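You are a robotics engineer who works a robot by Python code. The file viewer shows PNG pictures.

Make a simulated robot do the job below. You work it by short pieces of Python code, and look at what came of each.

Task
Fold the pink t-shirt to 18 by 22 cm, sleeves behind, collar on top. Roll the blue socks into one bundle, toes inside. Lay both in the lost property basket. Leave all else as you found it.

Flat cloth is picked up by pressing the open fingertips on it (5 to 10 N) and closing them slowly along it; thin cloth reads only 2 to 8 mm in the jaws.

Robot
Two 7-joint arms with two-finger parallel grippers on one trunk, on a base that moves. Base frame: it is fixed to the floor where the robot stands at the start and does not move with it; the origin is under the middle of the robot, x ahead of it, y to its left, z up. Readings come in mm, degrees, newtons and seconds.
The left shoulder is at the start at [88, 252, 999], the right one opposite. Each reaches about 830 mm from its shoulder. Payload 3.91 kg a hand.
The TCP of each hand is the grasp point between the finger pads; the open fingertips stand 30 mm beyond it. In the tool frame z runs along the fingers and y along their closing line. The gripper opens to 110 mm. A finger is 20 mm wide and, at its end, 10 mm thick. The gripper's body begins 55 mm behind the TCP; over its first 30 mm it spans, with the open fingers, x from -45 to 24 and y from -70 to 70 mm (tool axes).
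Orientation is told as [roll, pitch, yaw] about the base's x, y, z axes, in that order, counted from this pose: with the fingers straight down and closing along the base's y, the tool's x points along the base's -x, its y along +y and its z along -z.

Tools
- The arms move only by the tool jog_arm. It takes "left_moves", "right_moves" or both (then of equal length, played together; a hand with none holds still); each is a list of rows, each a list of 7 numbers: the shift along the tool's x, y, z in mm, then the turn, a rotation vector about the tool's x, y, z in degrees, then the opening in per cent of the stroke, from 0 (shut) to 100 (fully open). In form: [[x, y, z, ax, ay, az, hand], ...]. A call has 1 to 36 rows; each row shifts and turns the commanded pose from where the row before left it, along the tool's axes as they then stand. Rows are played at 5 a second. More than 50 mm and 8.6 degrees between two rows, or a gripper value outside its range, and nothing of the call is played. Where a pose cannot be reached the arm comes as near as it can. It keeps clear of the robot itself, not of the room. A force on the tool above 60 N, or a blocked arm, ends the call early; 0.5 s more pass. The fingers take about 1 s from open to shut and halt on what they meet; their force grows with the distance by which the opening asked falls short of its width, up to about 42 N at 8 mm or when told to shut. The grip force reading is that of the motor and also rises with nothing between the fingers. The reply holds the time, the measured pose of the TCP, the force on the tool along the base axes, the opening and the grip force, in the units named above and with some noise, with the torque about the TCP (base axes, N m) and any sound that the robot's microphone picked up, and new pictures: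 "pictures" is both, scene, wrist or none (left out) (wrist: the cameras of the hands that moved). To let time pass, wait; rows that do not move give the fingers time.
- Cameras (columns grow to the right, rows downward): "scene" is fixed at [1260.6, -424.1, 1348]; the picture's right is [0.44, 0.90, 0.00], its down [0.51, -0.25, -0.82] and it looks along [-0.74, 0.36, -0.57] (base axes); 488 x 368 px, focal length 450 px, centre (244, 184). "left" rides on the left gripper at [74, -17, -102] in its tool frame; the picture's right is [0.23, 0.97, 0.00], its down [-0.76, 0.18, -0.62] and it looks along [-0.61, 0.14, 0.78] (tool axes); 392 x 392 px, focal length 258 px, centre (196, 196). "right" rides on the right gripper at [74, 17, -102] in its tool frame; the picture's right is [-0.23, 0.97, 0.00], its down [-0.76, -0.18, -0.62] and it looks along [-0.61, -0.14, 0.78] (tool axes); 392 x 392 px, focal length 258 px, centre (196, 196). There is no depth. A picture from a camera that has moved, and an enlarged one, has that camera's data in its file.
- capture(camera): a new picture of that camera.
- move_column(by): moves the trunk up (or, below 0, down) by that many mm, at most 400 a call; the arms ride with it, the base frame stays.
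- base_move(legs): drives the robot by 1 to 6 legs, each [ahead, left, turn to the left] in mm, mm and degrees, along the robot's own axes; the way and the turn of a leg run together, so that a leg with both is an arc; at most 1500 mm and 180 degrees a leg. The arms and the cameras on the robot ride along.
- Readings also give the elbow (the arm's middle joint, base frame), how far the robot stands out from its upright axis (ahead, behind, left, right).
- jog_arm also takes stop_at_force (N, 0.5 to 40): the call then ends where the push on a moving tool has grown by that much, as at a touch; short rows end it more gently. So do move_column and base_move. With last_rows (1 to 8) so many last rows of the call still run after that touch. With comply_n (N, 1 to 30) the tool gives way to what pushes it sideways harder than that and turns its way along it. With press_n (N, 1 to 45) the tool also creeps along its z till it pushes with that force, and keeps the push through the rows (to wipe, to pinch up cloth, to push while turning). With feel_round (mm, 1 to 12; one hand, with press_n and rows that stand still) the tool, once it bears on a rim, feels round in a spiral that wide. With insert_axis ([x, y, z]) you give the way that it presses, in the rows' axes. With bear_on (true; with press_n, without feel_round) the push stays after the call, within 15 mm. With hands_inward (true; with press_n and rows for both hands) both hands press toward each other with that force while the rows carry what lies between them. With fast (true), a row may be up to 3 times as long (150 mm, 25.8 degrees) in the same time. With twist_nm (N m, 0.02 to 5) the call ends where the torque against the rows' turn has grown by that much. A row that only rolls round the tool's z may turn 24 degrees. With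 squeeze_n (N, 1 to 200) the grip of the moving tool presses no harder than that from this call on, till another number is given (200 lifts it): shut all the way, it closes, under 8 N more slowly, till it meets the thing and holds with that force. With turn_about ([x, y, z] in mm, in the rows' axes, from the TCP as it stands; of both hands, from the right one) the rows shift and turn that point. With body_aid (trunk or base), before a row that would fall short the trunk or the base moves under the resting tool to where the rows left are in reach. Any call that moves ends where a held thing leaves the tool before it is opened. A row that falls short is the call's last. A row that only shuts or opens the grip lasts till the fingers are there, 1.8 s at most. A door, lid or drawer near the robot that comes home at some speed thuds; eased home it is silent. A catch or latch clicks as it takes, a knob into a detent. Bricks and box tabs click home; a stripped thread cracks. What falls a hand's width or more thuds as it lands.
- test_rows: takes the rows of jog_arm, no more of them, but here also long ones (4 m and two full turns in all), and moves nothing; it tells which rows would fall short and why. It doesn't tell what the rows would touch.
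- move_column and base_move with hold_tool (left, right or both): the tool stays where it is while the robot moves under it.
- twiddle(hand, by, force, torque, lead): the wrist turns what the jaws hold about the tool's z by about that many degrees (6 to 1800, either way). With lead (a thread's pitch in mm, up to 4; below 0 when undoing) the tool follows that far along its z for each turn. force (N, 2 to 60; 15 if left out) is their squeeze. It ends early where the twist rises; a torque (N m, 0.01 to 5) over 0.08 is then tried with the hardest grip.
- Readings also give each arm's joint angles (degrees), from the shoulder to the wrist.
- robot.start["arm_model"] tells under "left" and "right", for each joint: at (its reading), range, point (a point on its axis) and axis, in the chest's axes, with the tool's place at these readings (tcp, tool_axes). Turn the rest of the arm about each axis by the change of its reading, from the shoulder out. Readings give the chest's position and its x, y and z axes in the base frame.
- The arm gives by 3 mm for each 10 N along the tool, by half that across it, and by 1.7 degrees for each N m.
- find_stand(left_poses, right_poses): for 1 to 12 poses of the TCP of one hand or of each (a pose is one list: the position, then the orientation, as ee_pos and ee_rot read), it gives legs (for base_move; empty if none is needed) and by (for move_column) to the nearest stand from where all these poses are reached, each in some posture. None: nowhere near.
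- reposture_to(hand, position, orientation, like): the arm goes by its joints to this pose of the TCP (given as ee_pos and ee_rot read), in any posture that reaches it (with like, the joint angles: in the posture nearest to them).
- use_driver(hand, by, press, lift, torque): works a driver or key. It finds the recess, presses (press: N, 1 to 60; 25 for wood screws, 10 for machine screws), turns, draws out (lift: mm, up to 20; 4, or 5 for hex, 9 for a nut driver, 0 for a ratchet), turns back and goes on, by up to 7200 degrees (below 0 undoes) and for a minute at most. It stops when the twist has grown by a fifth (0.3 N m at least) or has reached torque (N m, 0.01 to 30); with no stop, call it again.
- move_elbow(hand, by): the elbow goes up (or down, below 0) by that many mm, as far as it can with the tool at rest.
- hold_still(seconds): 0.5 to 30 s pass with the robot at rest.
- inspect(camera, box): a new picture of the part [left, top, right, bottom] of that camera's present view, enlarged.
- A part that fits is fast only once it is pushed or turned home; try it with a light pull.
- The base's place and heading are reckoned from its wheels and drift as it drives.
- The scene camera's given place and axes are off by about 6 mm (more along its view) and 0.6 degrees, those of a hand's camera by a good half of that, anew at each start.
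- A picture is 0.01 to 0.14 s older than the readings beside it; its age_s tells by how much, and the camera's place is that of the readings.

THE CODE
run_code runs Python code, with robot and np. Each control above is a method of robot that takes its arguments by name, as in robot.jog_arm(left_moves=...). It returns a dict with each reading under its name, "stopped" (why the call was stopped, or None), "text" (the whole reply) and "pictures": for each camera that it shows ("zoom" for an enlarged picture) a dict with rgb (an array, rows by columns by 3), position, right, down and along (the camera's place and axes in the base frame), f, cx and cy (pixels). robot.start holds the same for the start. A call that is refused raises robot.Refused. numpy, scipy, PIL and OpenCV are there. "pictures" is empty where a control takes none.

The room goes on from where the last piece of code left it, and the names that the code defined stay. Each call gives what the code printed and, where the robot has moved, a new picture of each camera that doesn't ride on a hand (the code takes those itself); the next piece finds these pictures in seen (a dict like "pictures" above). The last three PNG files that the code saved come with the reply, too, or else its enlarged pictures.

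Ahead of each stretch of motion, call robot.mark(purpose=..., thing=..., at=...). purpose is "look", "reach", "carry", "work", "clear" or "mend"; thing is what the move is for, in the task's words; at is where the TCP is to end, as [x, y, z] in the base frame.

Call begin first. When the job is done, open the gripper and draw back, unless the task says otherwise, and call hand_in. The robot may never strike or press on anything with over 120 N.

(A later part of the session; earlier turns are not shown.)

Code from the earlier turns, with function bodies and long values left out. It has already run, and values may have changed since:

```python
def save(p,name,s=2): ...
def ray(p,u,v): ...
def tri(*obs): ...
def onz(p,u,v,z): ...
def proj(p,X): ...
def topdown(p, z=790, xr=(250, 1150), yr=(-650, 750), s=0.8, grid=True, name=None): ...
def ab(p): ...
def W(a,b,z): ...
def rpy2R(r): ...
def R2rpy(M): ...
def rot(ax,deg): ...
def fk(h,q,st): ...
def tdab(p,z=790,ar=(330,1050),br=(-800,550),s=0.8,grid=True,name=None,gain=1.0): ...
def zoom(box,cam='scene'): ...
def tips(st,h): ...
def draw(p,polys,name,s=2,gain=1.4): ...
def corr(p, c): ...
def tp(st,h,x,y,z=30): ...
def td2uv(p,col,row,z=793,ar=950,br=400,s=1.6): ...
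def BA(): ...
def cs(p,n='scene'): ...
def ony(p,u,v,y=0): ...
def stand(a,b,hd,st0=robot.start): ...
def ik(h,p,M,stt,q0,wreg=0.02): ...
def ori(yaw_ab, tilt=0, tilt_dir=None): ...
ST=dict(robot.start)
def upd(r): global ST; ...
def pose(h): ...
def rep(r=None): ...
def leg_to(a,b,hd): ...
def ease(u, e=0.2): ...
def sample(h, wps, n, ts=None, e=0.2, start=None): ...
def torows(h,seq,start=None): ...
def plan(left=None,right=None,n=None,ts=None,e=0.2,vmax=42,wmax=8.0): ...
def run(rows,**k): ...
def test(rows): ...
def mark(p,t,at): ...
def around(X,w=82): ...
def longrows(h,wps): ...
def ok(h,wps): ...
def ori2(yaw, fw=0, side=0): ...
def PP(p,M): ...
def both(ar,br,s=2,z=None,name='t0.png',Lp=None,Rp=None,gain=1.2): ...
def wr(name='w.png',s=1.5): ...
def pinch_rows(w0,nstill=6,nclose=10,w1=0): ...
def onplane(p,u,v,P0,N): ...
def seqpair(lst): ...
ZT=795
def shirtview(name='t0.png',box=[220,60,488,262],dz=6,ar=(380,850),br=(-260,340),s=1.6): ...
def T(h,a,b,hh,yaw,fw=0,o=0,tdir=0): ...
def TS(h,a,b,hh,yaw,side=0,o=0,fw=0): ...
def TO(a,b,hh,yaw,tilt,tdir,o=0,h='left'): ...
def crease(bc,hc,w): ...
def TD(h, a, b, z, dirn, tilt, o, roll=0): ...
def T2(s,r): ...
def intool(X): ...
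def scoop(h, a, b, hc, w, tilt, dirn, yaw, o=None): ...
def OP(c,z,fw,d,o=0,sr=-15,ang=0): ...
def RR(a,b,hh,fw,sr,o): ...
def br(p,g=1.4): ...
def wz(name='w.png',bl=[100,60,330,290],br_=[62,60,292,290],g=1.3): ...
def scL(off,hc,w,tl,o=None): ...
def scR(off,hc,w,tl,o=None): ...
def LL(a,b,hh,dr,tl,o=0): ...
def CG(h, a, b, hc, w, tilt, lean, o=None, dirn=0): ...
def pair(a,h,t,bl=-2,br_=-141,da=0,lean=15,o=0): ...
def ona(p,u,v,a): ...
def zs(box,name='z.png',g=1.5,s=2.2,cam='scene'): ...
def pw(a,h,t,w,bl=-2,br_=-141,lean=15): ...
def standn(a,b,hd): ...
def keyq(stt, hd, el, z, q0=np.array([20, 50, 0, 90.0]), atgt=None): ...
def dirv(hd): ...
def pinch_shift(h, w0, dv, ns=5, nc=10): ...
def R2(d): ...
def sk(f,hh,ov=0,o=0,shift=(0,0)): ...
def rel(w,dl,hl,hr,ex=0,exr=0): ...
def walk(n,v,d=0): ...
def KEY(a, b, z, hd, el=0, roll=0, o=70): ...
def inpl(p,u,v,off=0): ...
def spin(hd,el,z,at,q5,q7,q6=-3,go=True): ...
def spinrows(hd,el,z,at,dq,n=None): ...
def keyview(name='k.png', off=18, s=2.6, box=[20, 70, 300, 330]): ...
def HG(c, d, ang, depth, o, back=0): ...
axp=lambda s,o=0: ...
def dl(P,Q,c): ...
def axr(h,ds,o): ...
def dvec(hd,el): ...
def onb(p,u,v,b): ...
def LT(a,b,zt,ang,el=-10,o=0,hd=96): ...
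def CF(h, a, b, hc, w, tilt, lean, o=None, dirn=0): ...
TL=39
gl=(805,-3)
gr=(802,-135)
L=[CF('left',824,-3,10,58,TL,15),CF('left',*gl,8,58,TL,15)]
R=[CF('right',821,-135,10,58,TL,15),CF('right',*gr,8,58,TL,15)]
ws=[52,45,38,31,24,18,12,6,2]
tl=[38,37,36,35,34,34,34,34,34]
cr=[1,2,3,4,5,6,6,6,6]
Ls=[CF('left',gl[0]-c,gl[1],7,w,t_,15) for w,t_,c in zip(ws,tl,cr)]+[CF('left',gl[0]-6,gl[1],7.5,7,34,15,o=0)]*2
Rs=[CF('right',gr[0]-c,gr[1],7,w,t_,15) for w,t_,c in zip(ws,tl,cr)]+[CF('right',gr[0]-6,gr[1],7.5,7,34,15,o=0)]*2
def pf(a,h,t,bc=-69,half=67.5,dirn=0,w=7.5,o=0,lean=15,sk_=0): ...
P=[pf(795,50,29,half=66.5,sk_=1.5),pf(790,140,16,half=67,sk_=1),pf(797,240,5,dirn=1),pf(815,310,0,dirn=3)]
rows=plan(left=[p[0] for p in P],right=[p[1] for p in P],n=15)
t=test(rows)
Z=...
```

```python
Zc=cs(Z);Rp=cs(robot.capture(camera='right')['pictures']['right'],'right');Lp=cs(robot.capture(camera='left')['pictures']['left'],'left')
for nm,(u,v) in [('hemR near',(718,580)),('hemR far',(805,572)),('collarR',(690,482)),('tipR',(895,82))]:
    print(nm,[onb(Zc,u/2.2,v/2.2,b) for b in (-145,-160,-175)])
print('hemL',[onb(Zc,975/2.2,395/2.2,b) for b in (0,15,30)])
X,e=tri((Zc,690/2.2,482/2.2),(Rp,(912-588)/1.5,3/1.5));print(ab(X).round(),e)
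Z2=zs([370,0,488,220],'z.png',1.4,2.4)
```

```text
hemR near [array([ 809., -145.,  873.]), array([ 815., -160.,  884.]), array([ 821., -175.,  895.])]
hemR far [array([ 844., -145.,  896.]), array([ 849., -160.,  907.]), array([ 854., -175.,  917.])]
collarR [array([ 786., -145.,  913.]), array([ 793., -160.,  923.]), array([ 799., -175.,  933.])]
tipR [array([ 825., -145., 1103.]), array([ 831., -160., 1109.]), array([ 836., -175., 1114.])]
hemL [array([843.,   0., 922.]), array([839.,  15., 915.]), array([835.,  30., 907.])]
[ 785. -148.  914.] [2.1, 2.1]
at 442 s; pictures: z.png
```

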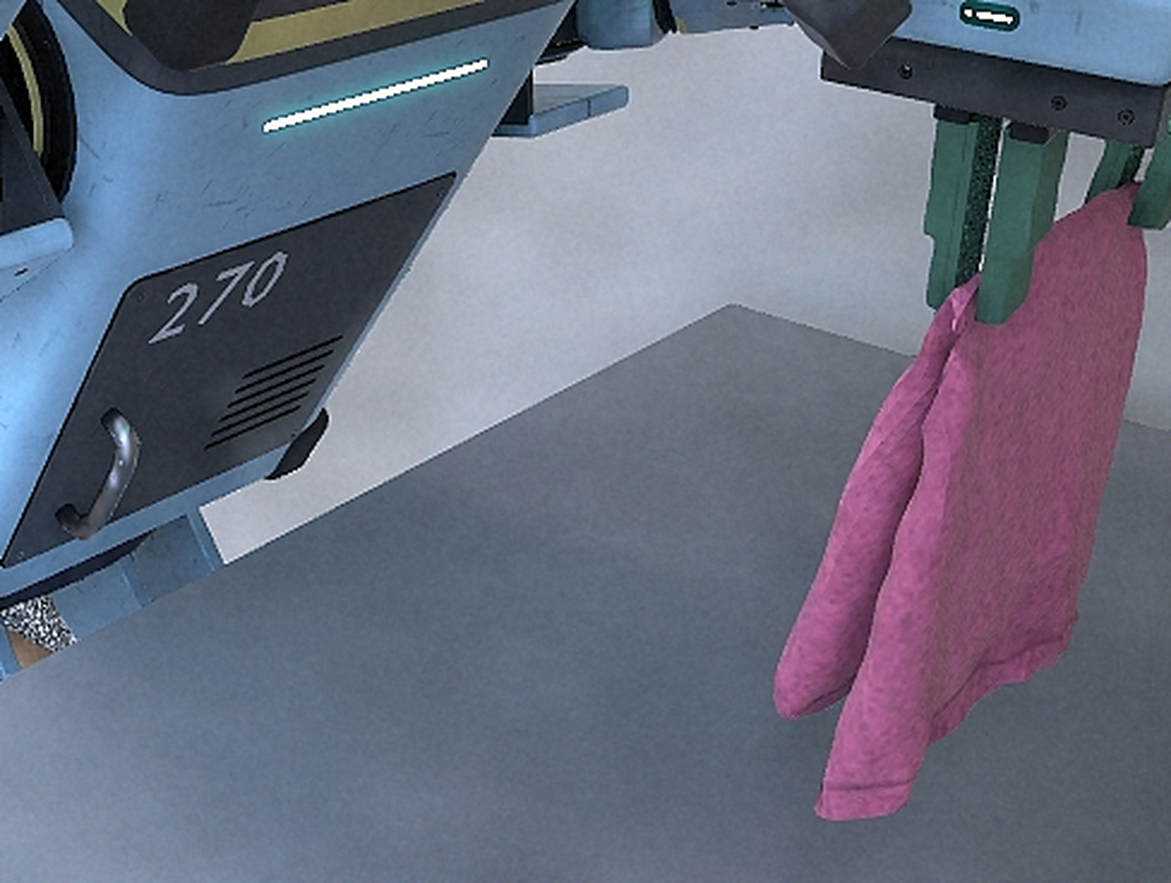

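```python
leg=leg_to(338,-642,19.3);print(leg)
mark('carry','pink t-shirt',W(1066,-612,845))
r=upd(robot.base_move(legs=[leg]));rep(r);print(ST['stands out'])
wr()
both((760,1160),((-900,-400),(-900,-400)),s=1.45,z=ZT+78,gain=1.0)
```

```text
[21.58675823882541, -569.1850267133125, -0.3999999999999986]
left ab [ 845.4 -560.6 1138.2] rpy [  0.1 -14.5 -87.1] w 7.0 gf 10.9 F [-0.2 -0.9 -0.5] elb [ 706. -275. 1180.] q [ 129.   22.  -67.   86.  104. -103.  -19.]
right ab [ 852.9 -708.9 1135.4] rpy [ -0.3 -14.8  92.9] w 7.1 gf 6.0 F [ 0.4  0.2 -0.2] elb [  671. -1005.  1292.] q [ 156.   26. -108.   88.  -49.   80.  145.]
base [ 337. -641.] 19.9 t 448.2 chest [ 388. -638. 1123.]
[570.0, 300.0, 430.0, 450.0]
at 449 s; pictures: scene, w.png, t0.png
```

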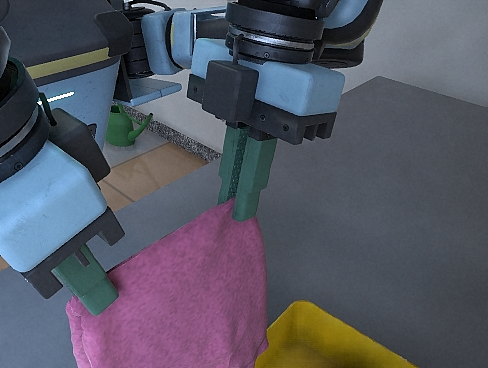

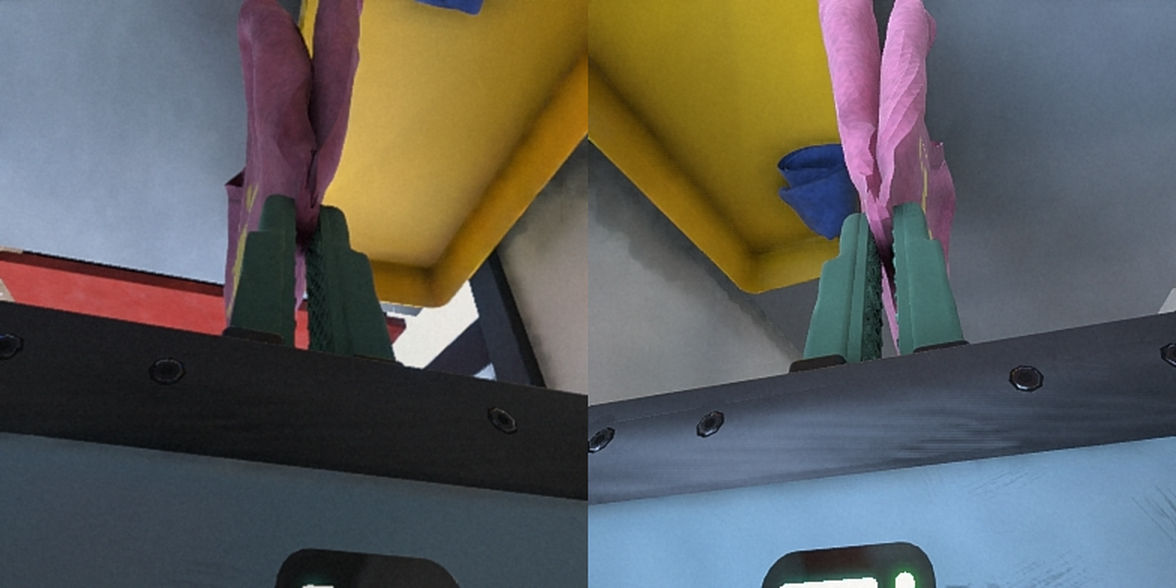

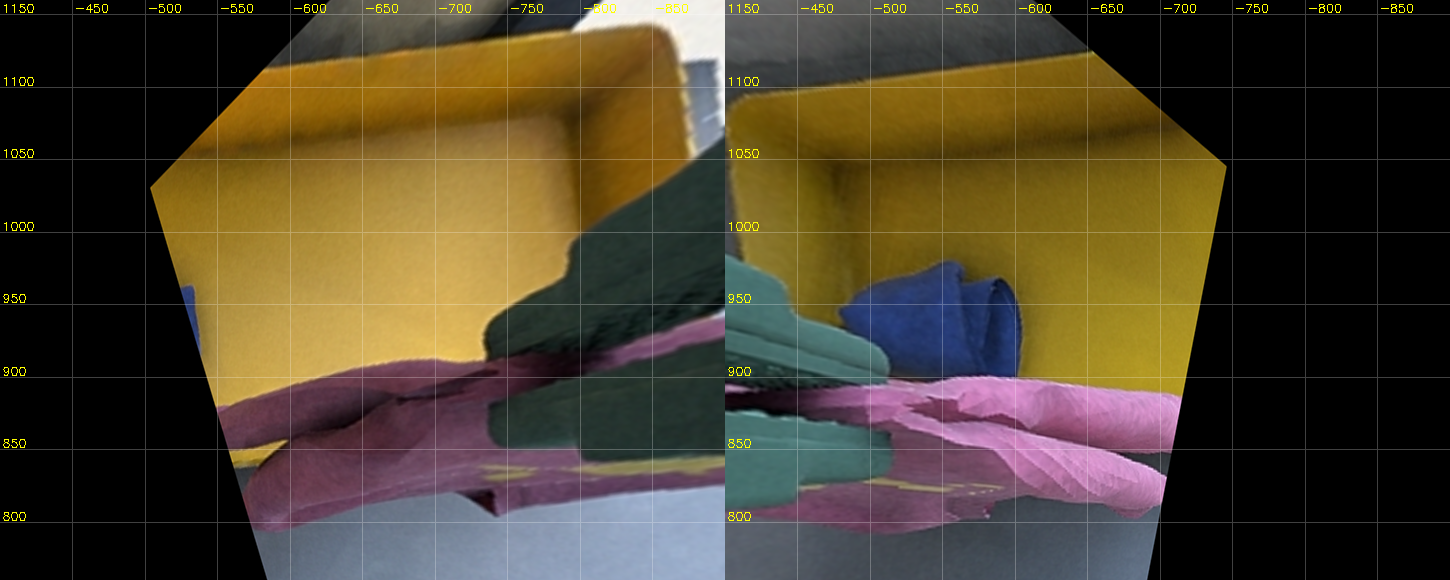

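```python
def pb(a,h,t,**k):
    k.setdefault('lean',17)
    return pf(a,h,t,bc=-692+0.114*(a-990),dirn=6.5,**k)
Pa=[pf(825,303,0,bc=-680,dirn=5,lean=16),pb(815,272,1),pb(832,248,3),pb(900,222,5),pb(975,176,-2)]
Pb=[pb(1035,102,-14),pb(1063,48,-21),pb(1073,20,-24)]
ra=plan(left=[p[0] for p in Pa],right=[p[1] for p in Pa],n=16)
rb={'left_moves':torows('left',[p[0] for p in Pb],Pa[-1][0]),'right_moves':torows('right',[p[1] for p in Pb],Pa[-1][1])}
t=test({k_:ra[k_]+rb[k_] for k_ in ra})
if 'every row' in t['text']:
    mark('carry','pink t-shirt',Pb[-1][0][0])
    r=run(ra);wr()
```

```text
every row is in reach
left ab [ 962.  -617.9 1004.8] rpy [  1.8 -17.  -83.9] w 7.0 gf 10.2 F [-0.2 -0.6 -0.3] elb [ 731. -356. 1120.] q [119.   8. -75.  60.  90. -88. -34.]
right ab [ 978.9 -769.2 1001.7] rpy [ -1.9 -17.   97.1] w 7.1 gf 6.3 F [-0.   0.3 -0.1] elb [ 722. -995. 1188.] q [ 135.   25. -107.   64.  -59.   77.  120.]
base [ 337. -641.] 19.9 t 452.4 chest [ 388. -638. 1121.]
at 453 s; pictures: scene, w.png
```

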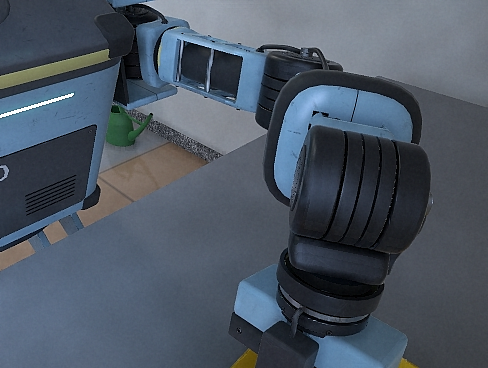

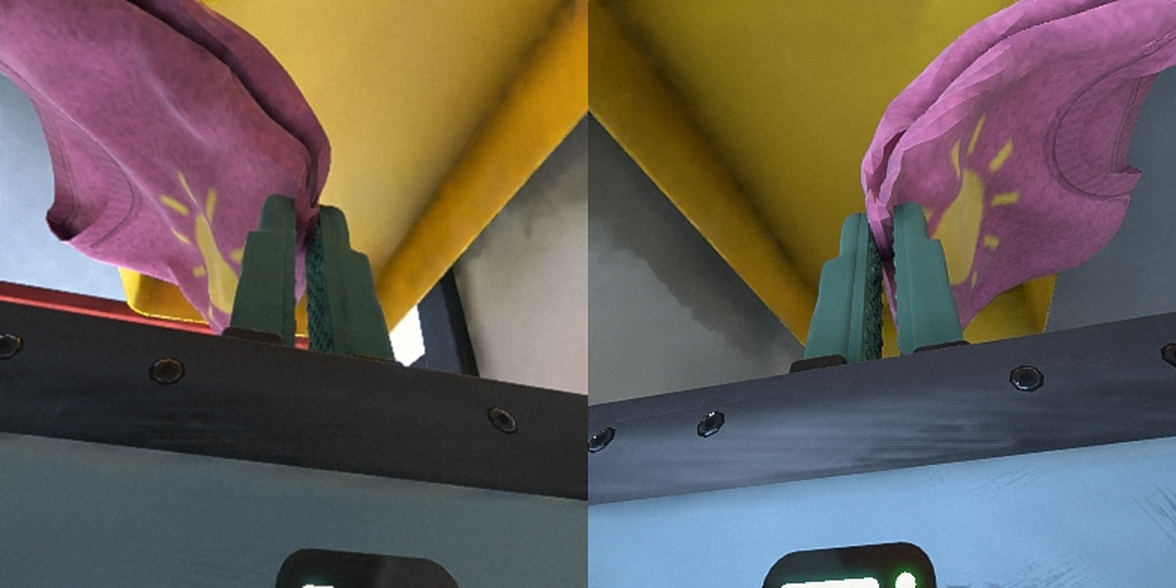

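```python
rows=plan(left=[p[0] for p in Pb],right=[p[1] for p in Pb],n=12)
t=test(rows)
if 'every row' in t['text']:
    r=run(rows);wr()
    both((800,1160),((-860,-520),(-860,-520)),s=2,z=ZT+20,gain=1.0)
```

```text
every row is in reach
left ab [1049.1 -609.5  846.5] rpy [ 25.4 -15.8 -90.7] w 6.8 gf 10.5 F [-0.1 -1.3  3.1] elb [ 724. -377. 1041.] q [106.   5. -83.  49.  69. -57. -42.]
right ab [1066.4 -760.7  844.4] rpy [-25.6 -15.5 103.9] w 7.1 gf 6.6 F [ 0.1 -0.1  4.5] elb [ 738. -967. 1096.] q [ 118.   20. -110.   54.  -72.   43.  110.]
base [ 337. -641.] 19.9 t 455.6 chest [ 387. -638. 1123.]
at 456 s; pictures: scene, w.png, t0.png
```

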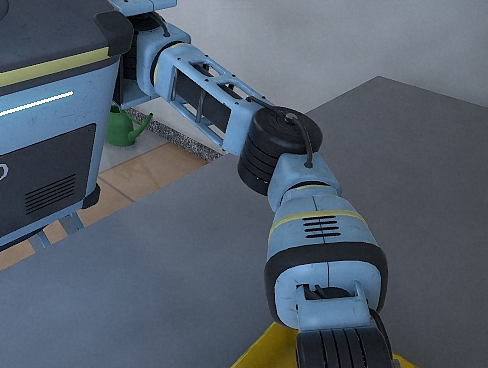

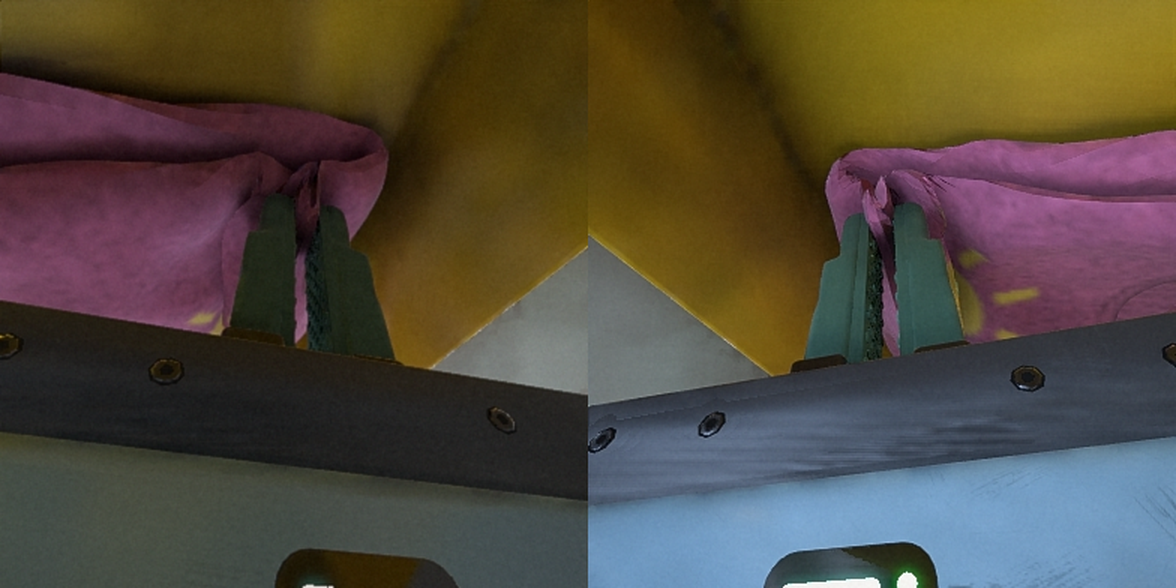

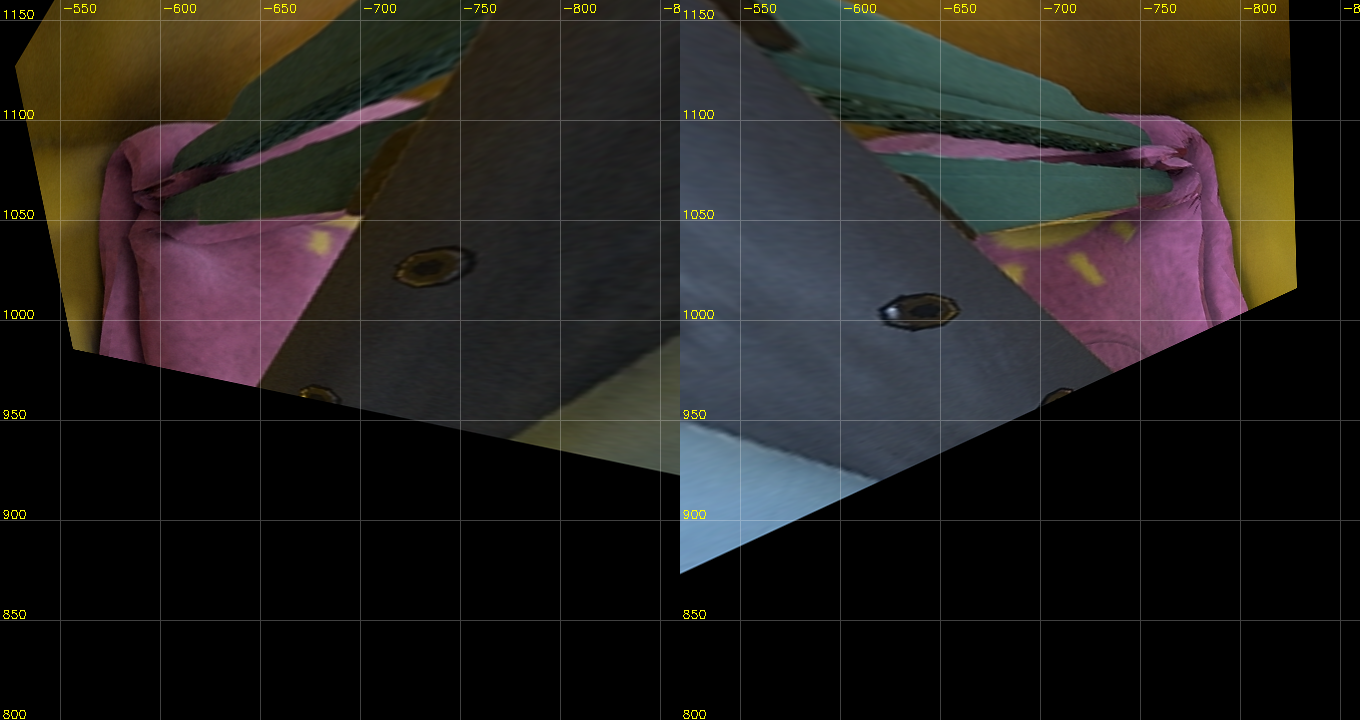

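```python
Lp=robot.capture(camera='left')['pictures']['left'];Rp=robot.capture(camera='right')['pictures']['right']
Lz=zs([0,20,300,250],'l.png',1.8,2.6,'left');Rz=zs([120,20,392,250],'r.png',1.6,2.6,'right')
print(ab(Lp['position']).round(),ab(Rp['position']).round())
Z=zs([200,290,440,368],'z.png',1.4,2.2)
```

```text
[ 991. -514.  909.] [1031. -866.  905.]
at 456 s; pictures: l.png, r.png, z.png
```

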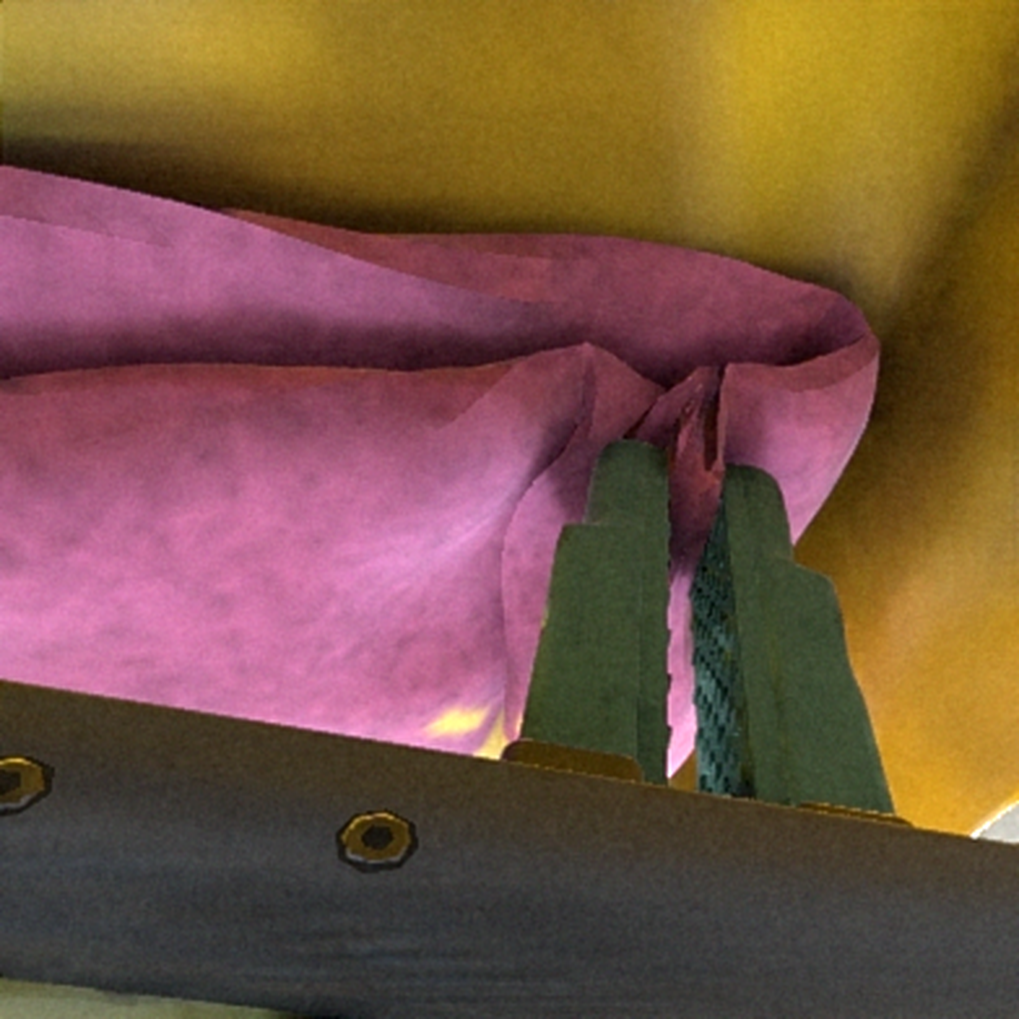

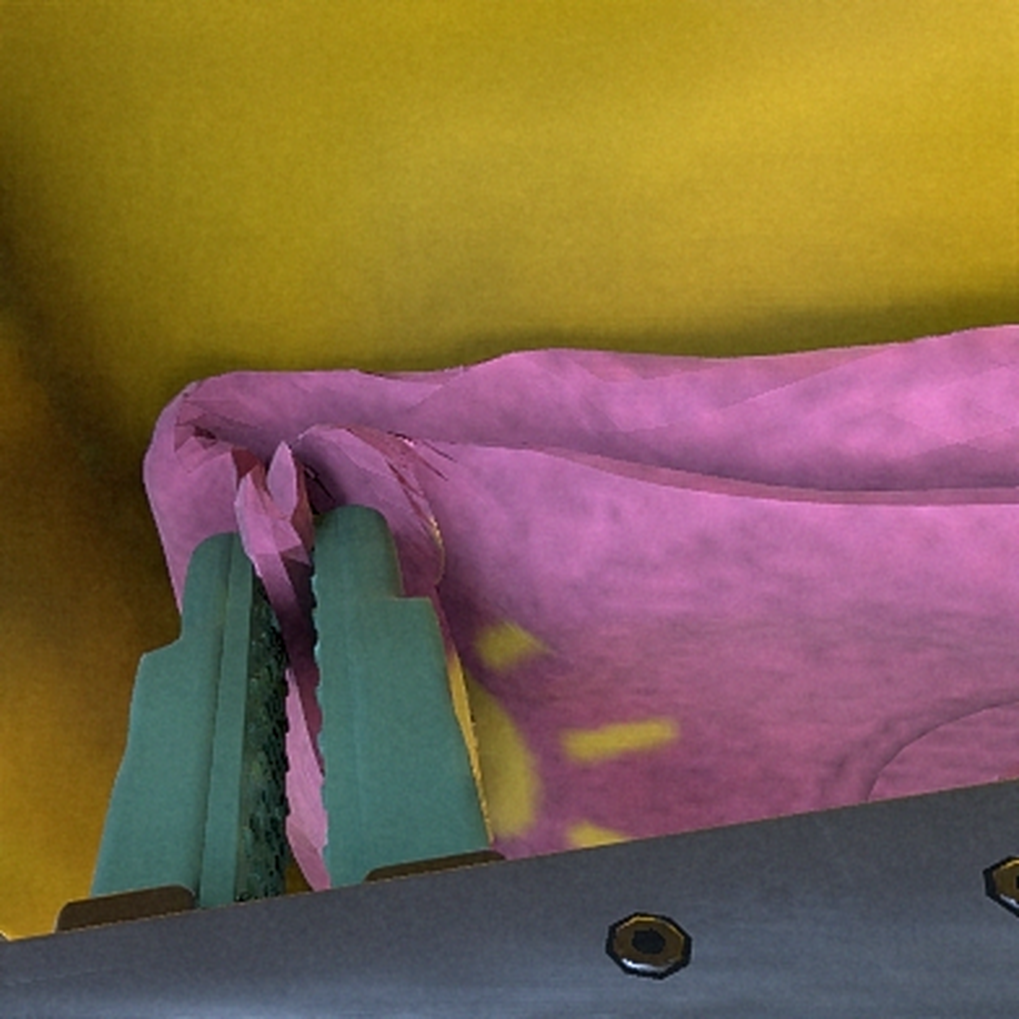

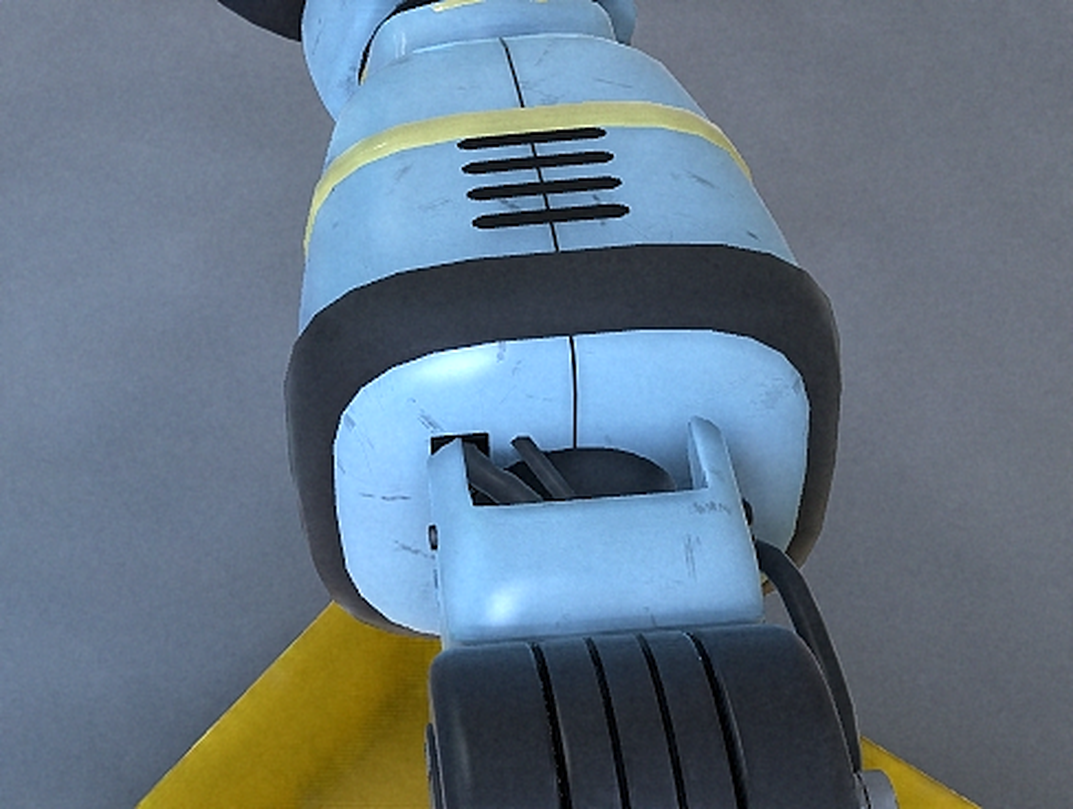

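```python
Pc=[pb(1058,62,-17),pb(1010,125,-5),pb(950,168,4)]
rows=plan(left=[p[0] for p in Pc],right=[p[1] for p in Pc],n=10)
t=test(rows)
if 'every row' in t['text']:
    mark('mend','pink t-shirt',Pc[-1][0][0])
    r=run(rows);wr()
    both((800,1160),((-860,-520),(-860,-520)),s=2,z=ZT+20,gain=1.0)
```

```text
every row is in reach
left ab [ 940.6 -620.7  995.4] rpy [ -4.1 -16.4 -82.2] w 6.6 gf 9.8 F [ 0.2 -0.5 -0.4] elb [ 730. -355. 1114.] q [117.   8. -75.  61.  94. -91. -32.]
right ab [ 958.  -771.6  992.7] rpy [  4.4 -16.9  94.8] w 7.0 gf 6.2 F [0.6 0.2 0.1] elb [ 721. -998. 1185.] q [ 134.   26. -107.   66.  -57.   81.  122.]
base [ 337. -641.] 19.9 t 458.2 chest [ 388. -638. 1124.]
at 459 s; pictures: scene, w.png, t0.png
```

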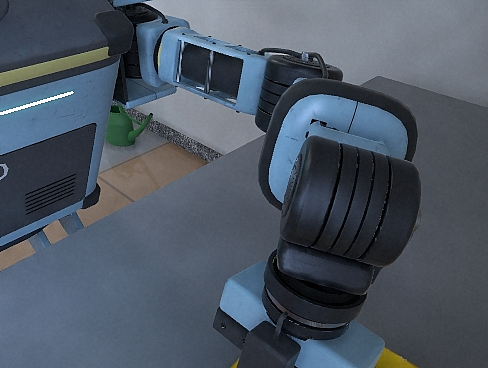

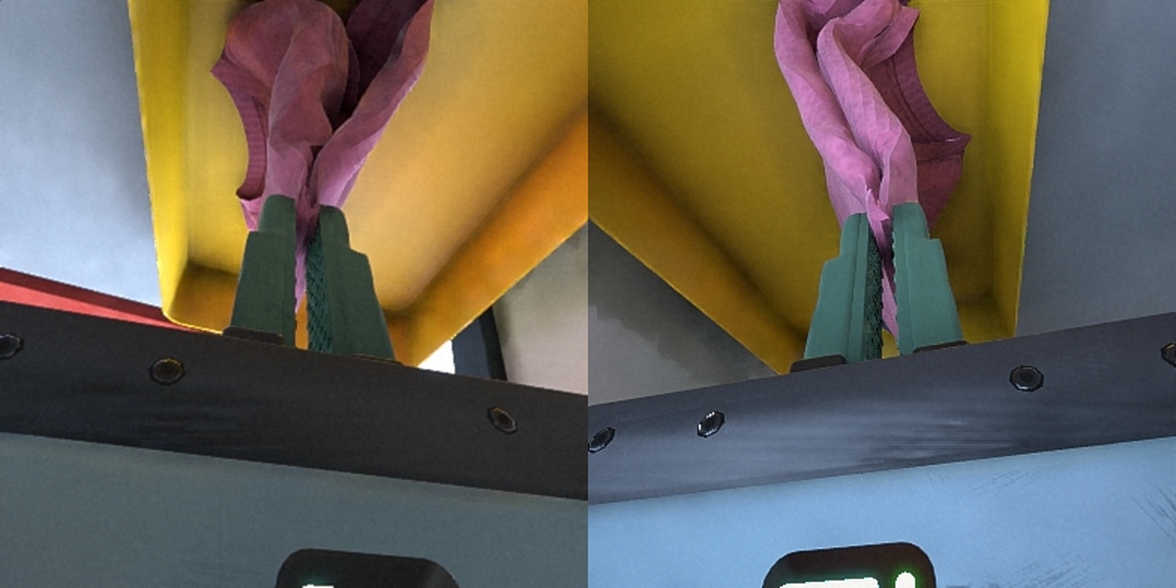

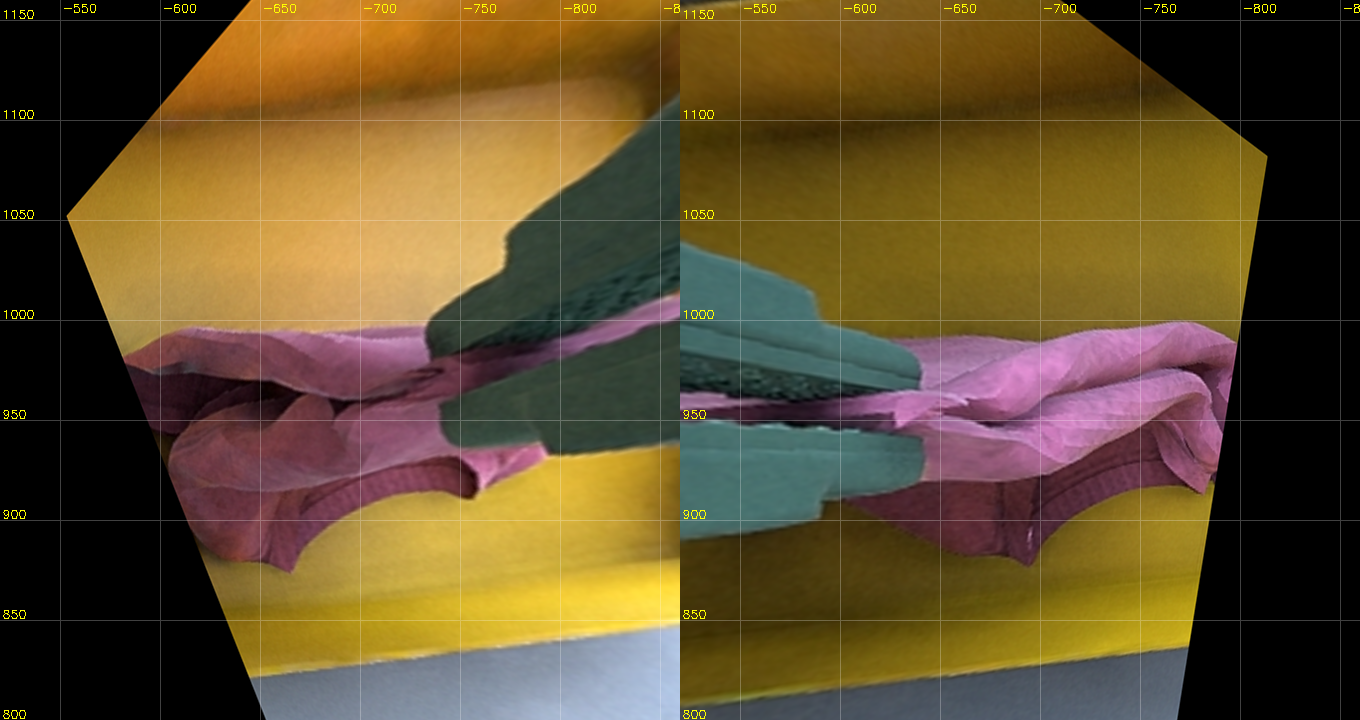

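```python
Lz=zs([120,0,320,200],'l.png',2.0,2.6,'left');Rz=zs([90,0,290,200],'r.png',1.7,2.6,'right')
Lp=robot.capture(camera='left')['pictures']['left'];Rp=robot.capture(camera='right')['pictures']['right']
print(ab(Lp['position']).round(),ab(Rp['position']).round())
```

```text
[ 917. -523. 1074.] [ 958. -872. 1069.]
at 459 s; pictures: l.png, r.png
```

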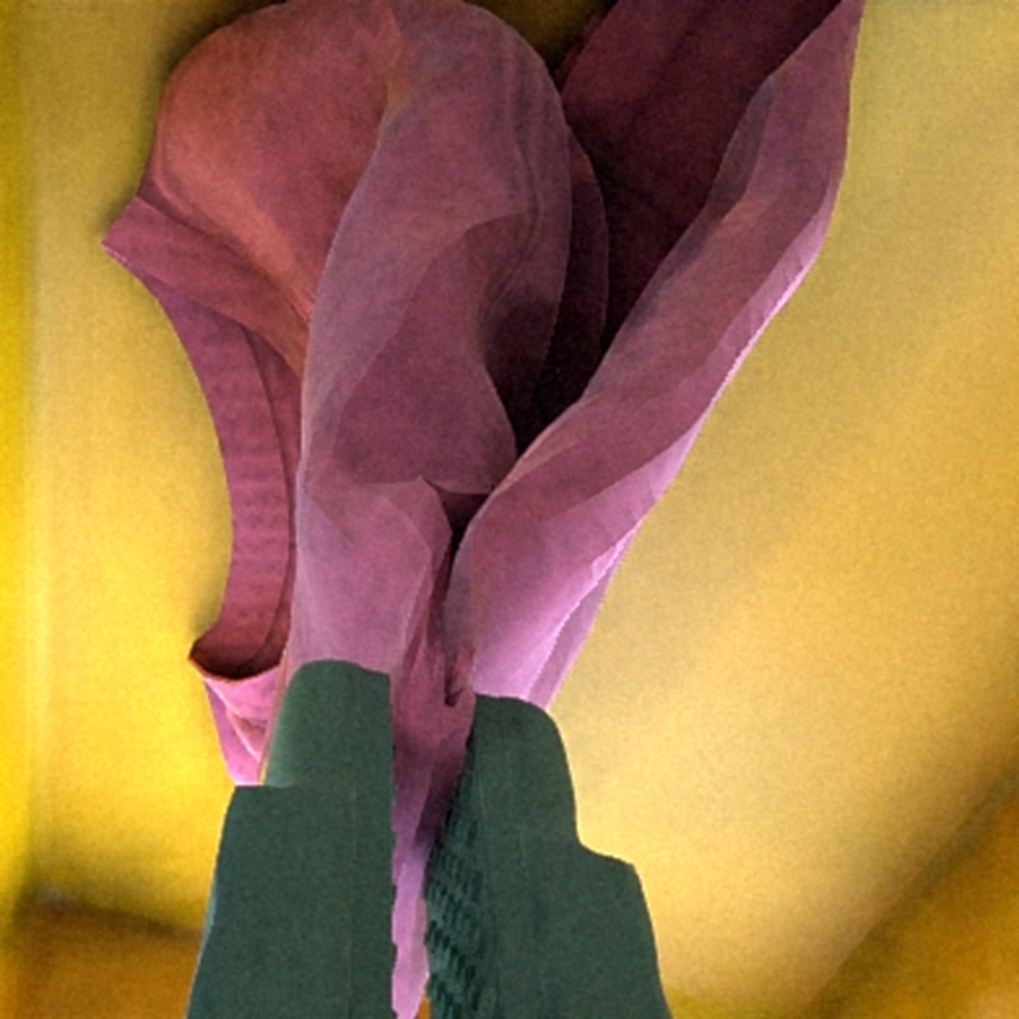

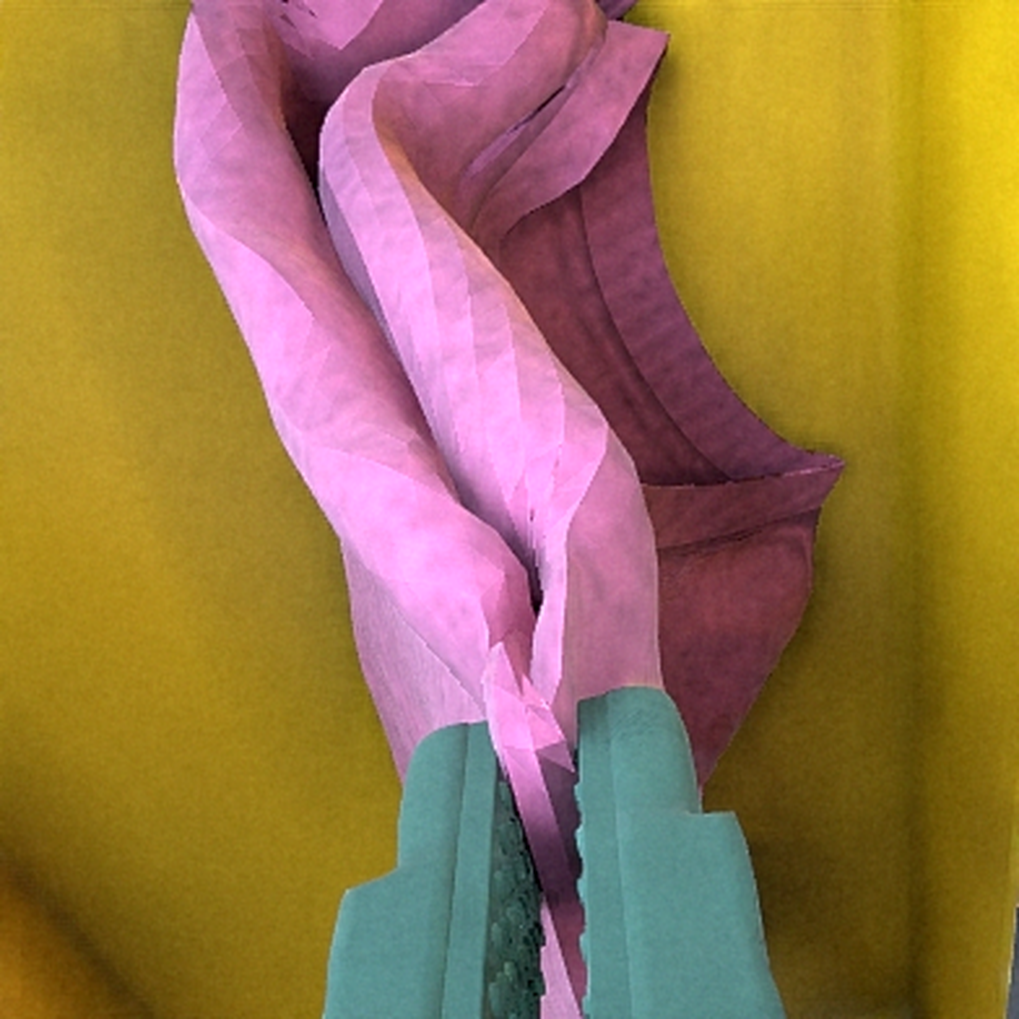

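```python
def pb(a,h,t,**k):
    k.setdefault('lean',17)
    return pf(a,h,t,bc=-699+0.114*(a-990),dirn=6.5,**k)
Pd=[pb(945,225,3),pb(905,290,1),pb(850,312,0),pb(812,300,1)]
rows=plan(left=[p[0] for p in Pd],right=[p[1] for p in Pd],n=11)
t=test(rows)
if 'every row' in t['text']:
    mark('mend','pink t-shirt',Pd[-1][0][0])
    r=run(rows);wr()
    Z=zs([0,180,330,368],'z.png',1.4,2.2)
    both((740,1100),((-860,-480),(-860,-480)),s=1.8,z=ZT+78,gain=1.0)
```

```text
every row is in reach
left ab [ 799.8 -643.  1129.2] rpy [ -1.2 -17.2 -83.2] w 6.6 gf 9.8 F [ 0.3 -1.5 -0.3] elb [ 719. -319. 1179.] q [129.  14. -68.  92. 103. -97.  -3.]
right ab [ 817.9 -796.  1125.5] rpy [  1.2 -16.9  96.3] w 7.0 gf 6.2 F [ 0.4  1.3 -0.2] elb [  640. -1090.  1256.] q [ 154.   43. -103.  100.  -52.   85.  141.]
base [ 337. -641.] 19.9 t 461.4 chest [ 388. -638. 1122.]
at 463 s; pictures: scene, w.png, z.png, t0.png
```

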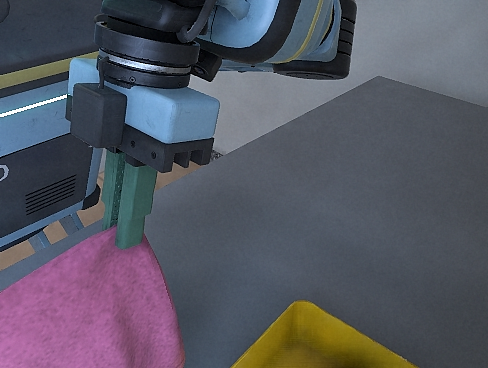

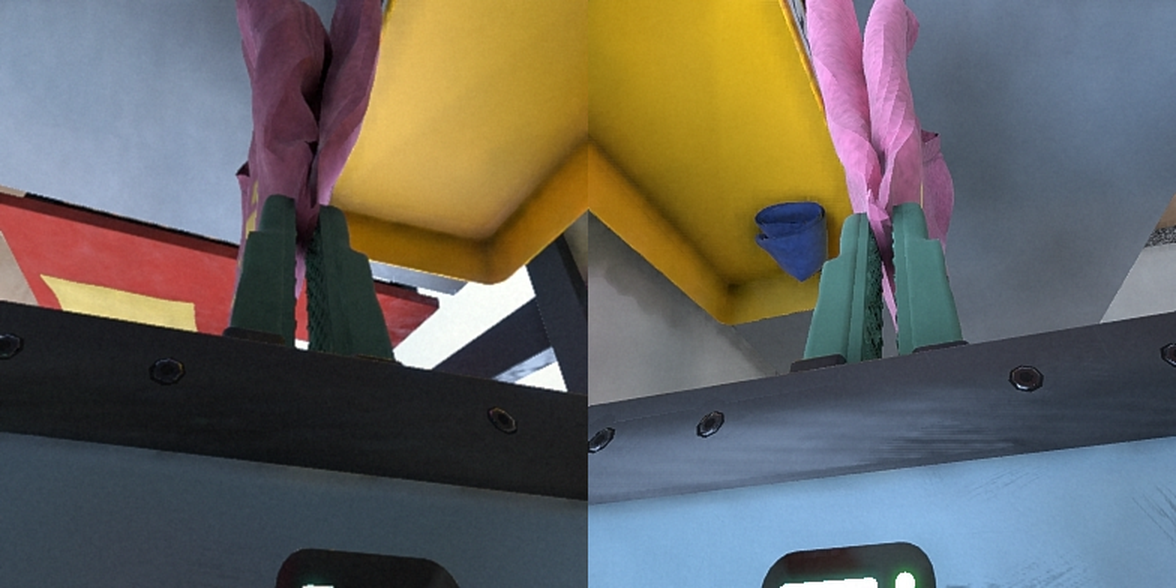

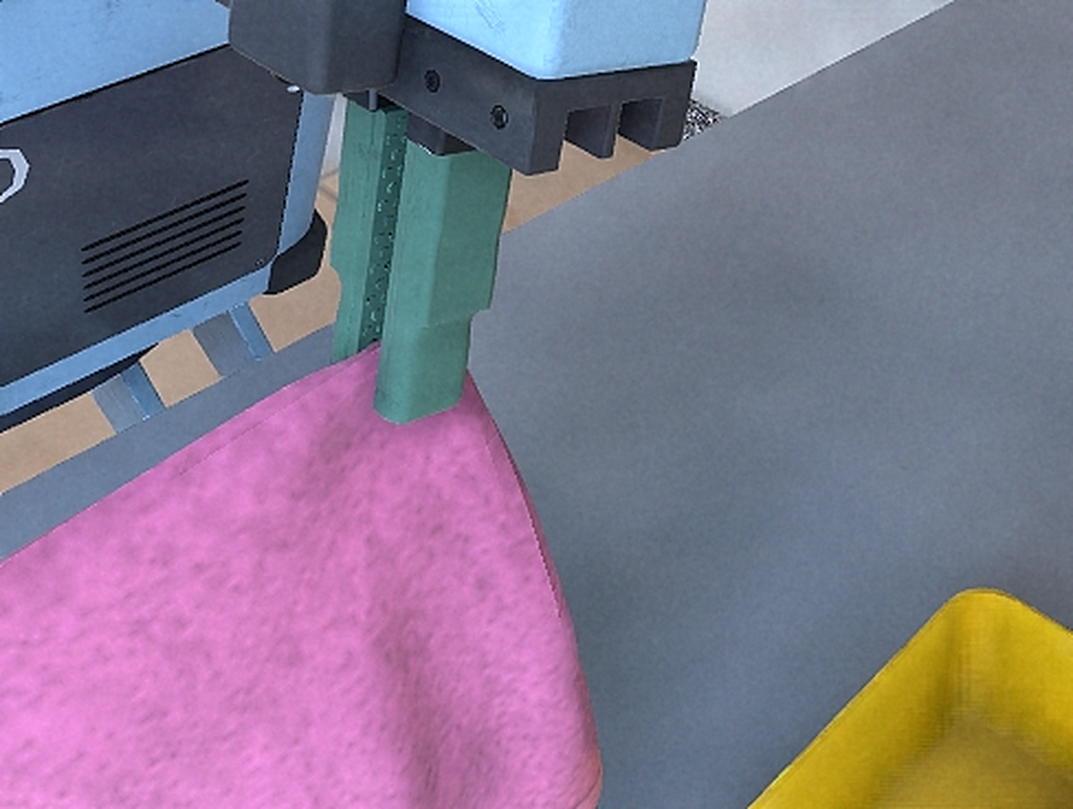

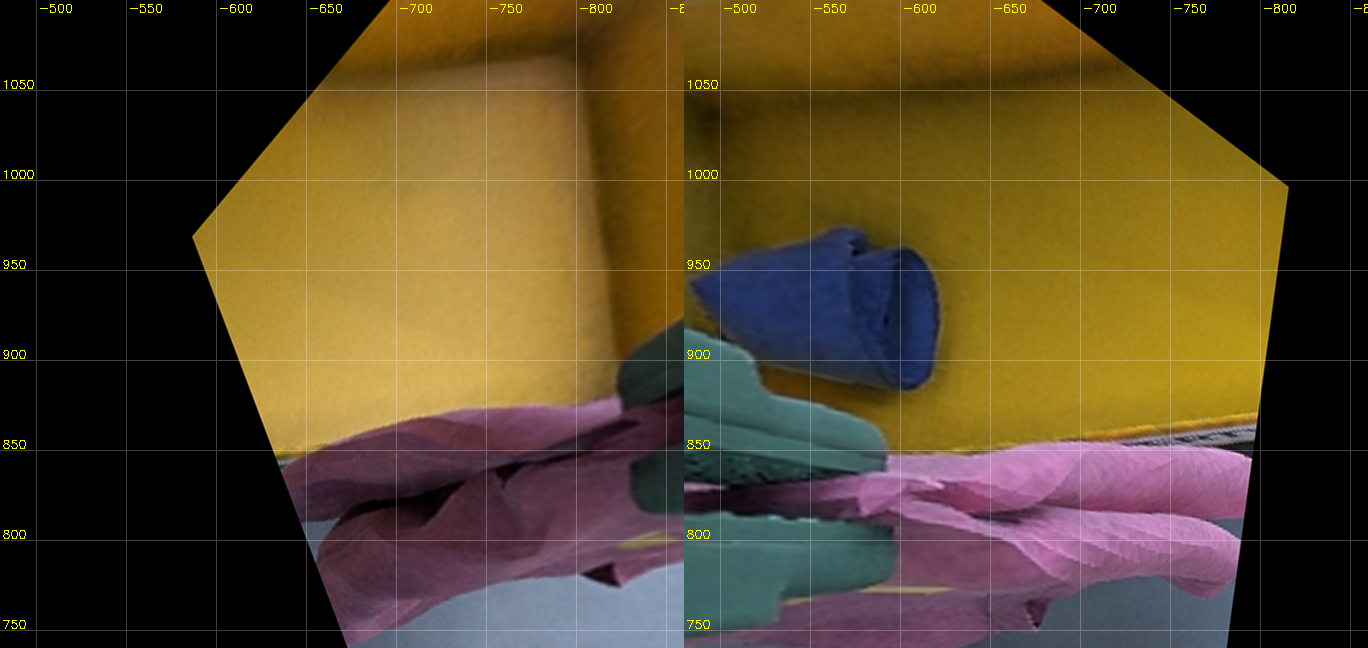

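```python
Pe=[pb(816,262,2),pb(840,225,4),pb(890,178,6),pb(940,122,5),pb(982,68,0),pb(1025,42,-10),pb(1055,34,-17)]
rows=plan(left=[p[0] for p in Pe],right=[p[1] for p in Pe],n=22)
t=test(rows)
if 'every row' in t['text']:
    mark('carry','pink t-shirt',pb(1075,22,-22)[0][0])
    r=run(rows);wr()
    both((800,1160),((-860,-520),(-860,-520)),s=2,z=ZT+20,gain=1.0)
```

```text
every row is in reach
left ab [1035.4 -618.   861.2] rpy [ 17.5 -16.1 -88.9] w 6.6 gf 9.3 F [-0.2 -0.6 -0.2] elb [ 727. -390. 1055.] q [108.   3. -83.  46.  77. -64. -45.]
right ab [1051.7 -768.4  857.4] rpy [-17.6 -16.3 101.4] w 6.8 gf 5.6 F [ 0.1  0.4 -0.1] elb [ 738. -967. 1102.] q [ 118.   20. -108.   53.  -69.   54.  110.]
base [ 337. -641.] 19.9 t 467.4 chest [ 388. -638. 1122.]
at 468 s; pictures: scene, w.png, t0.png
```

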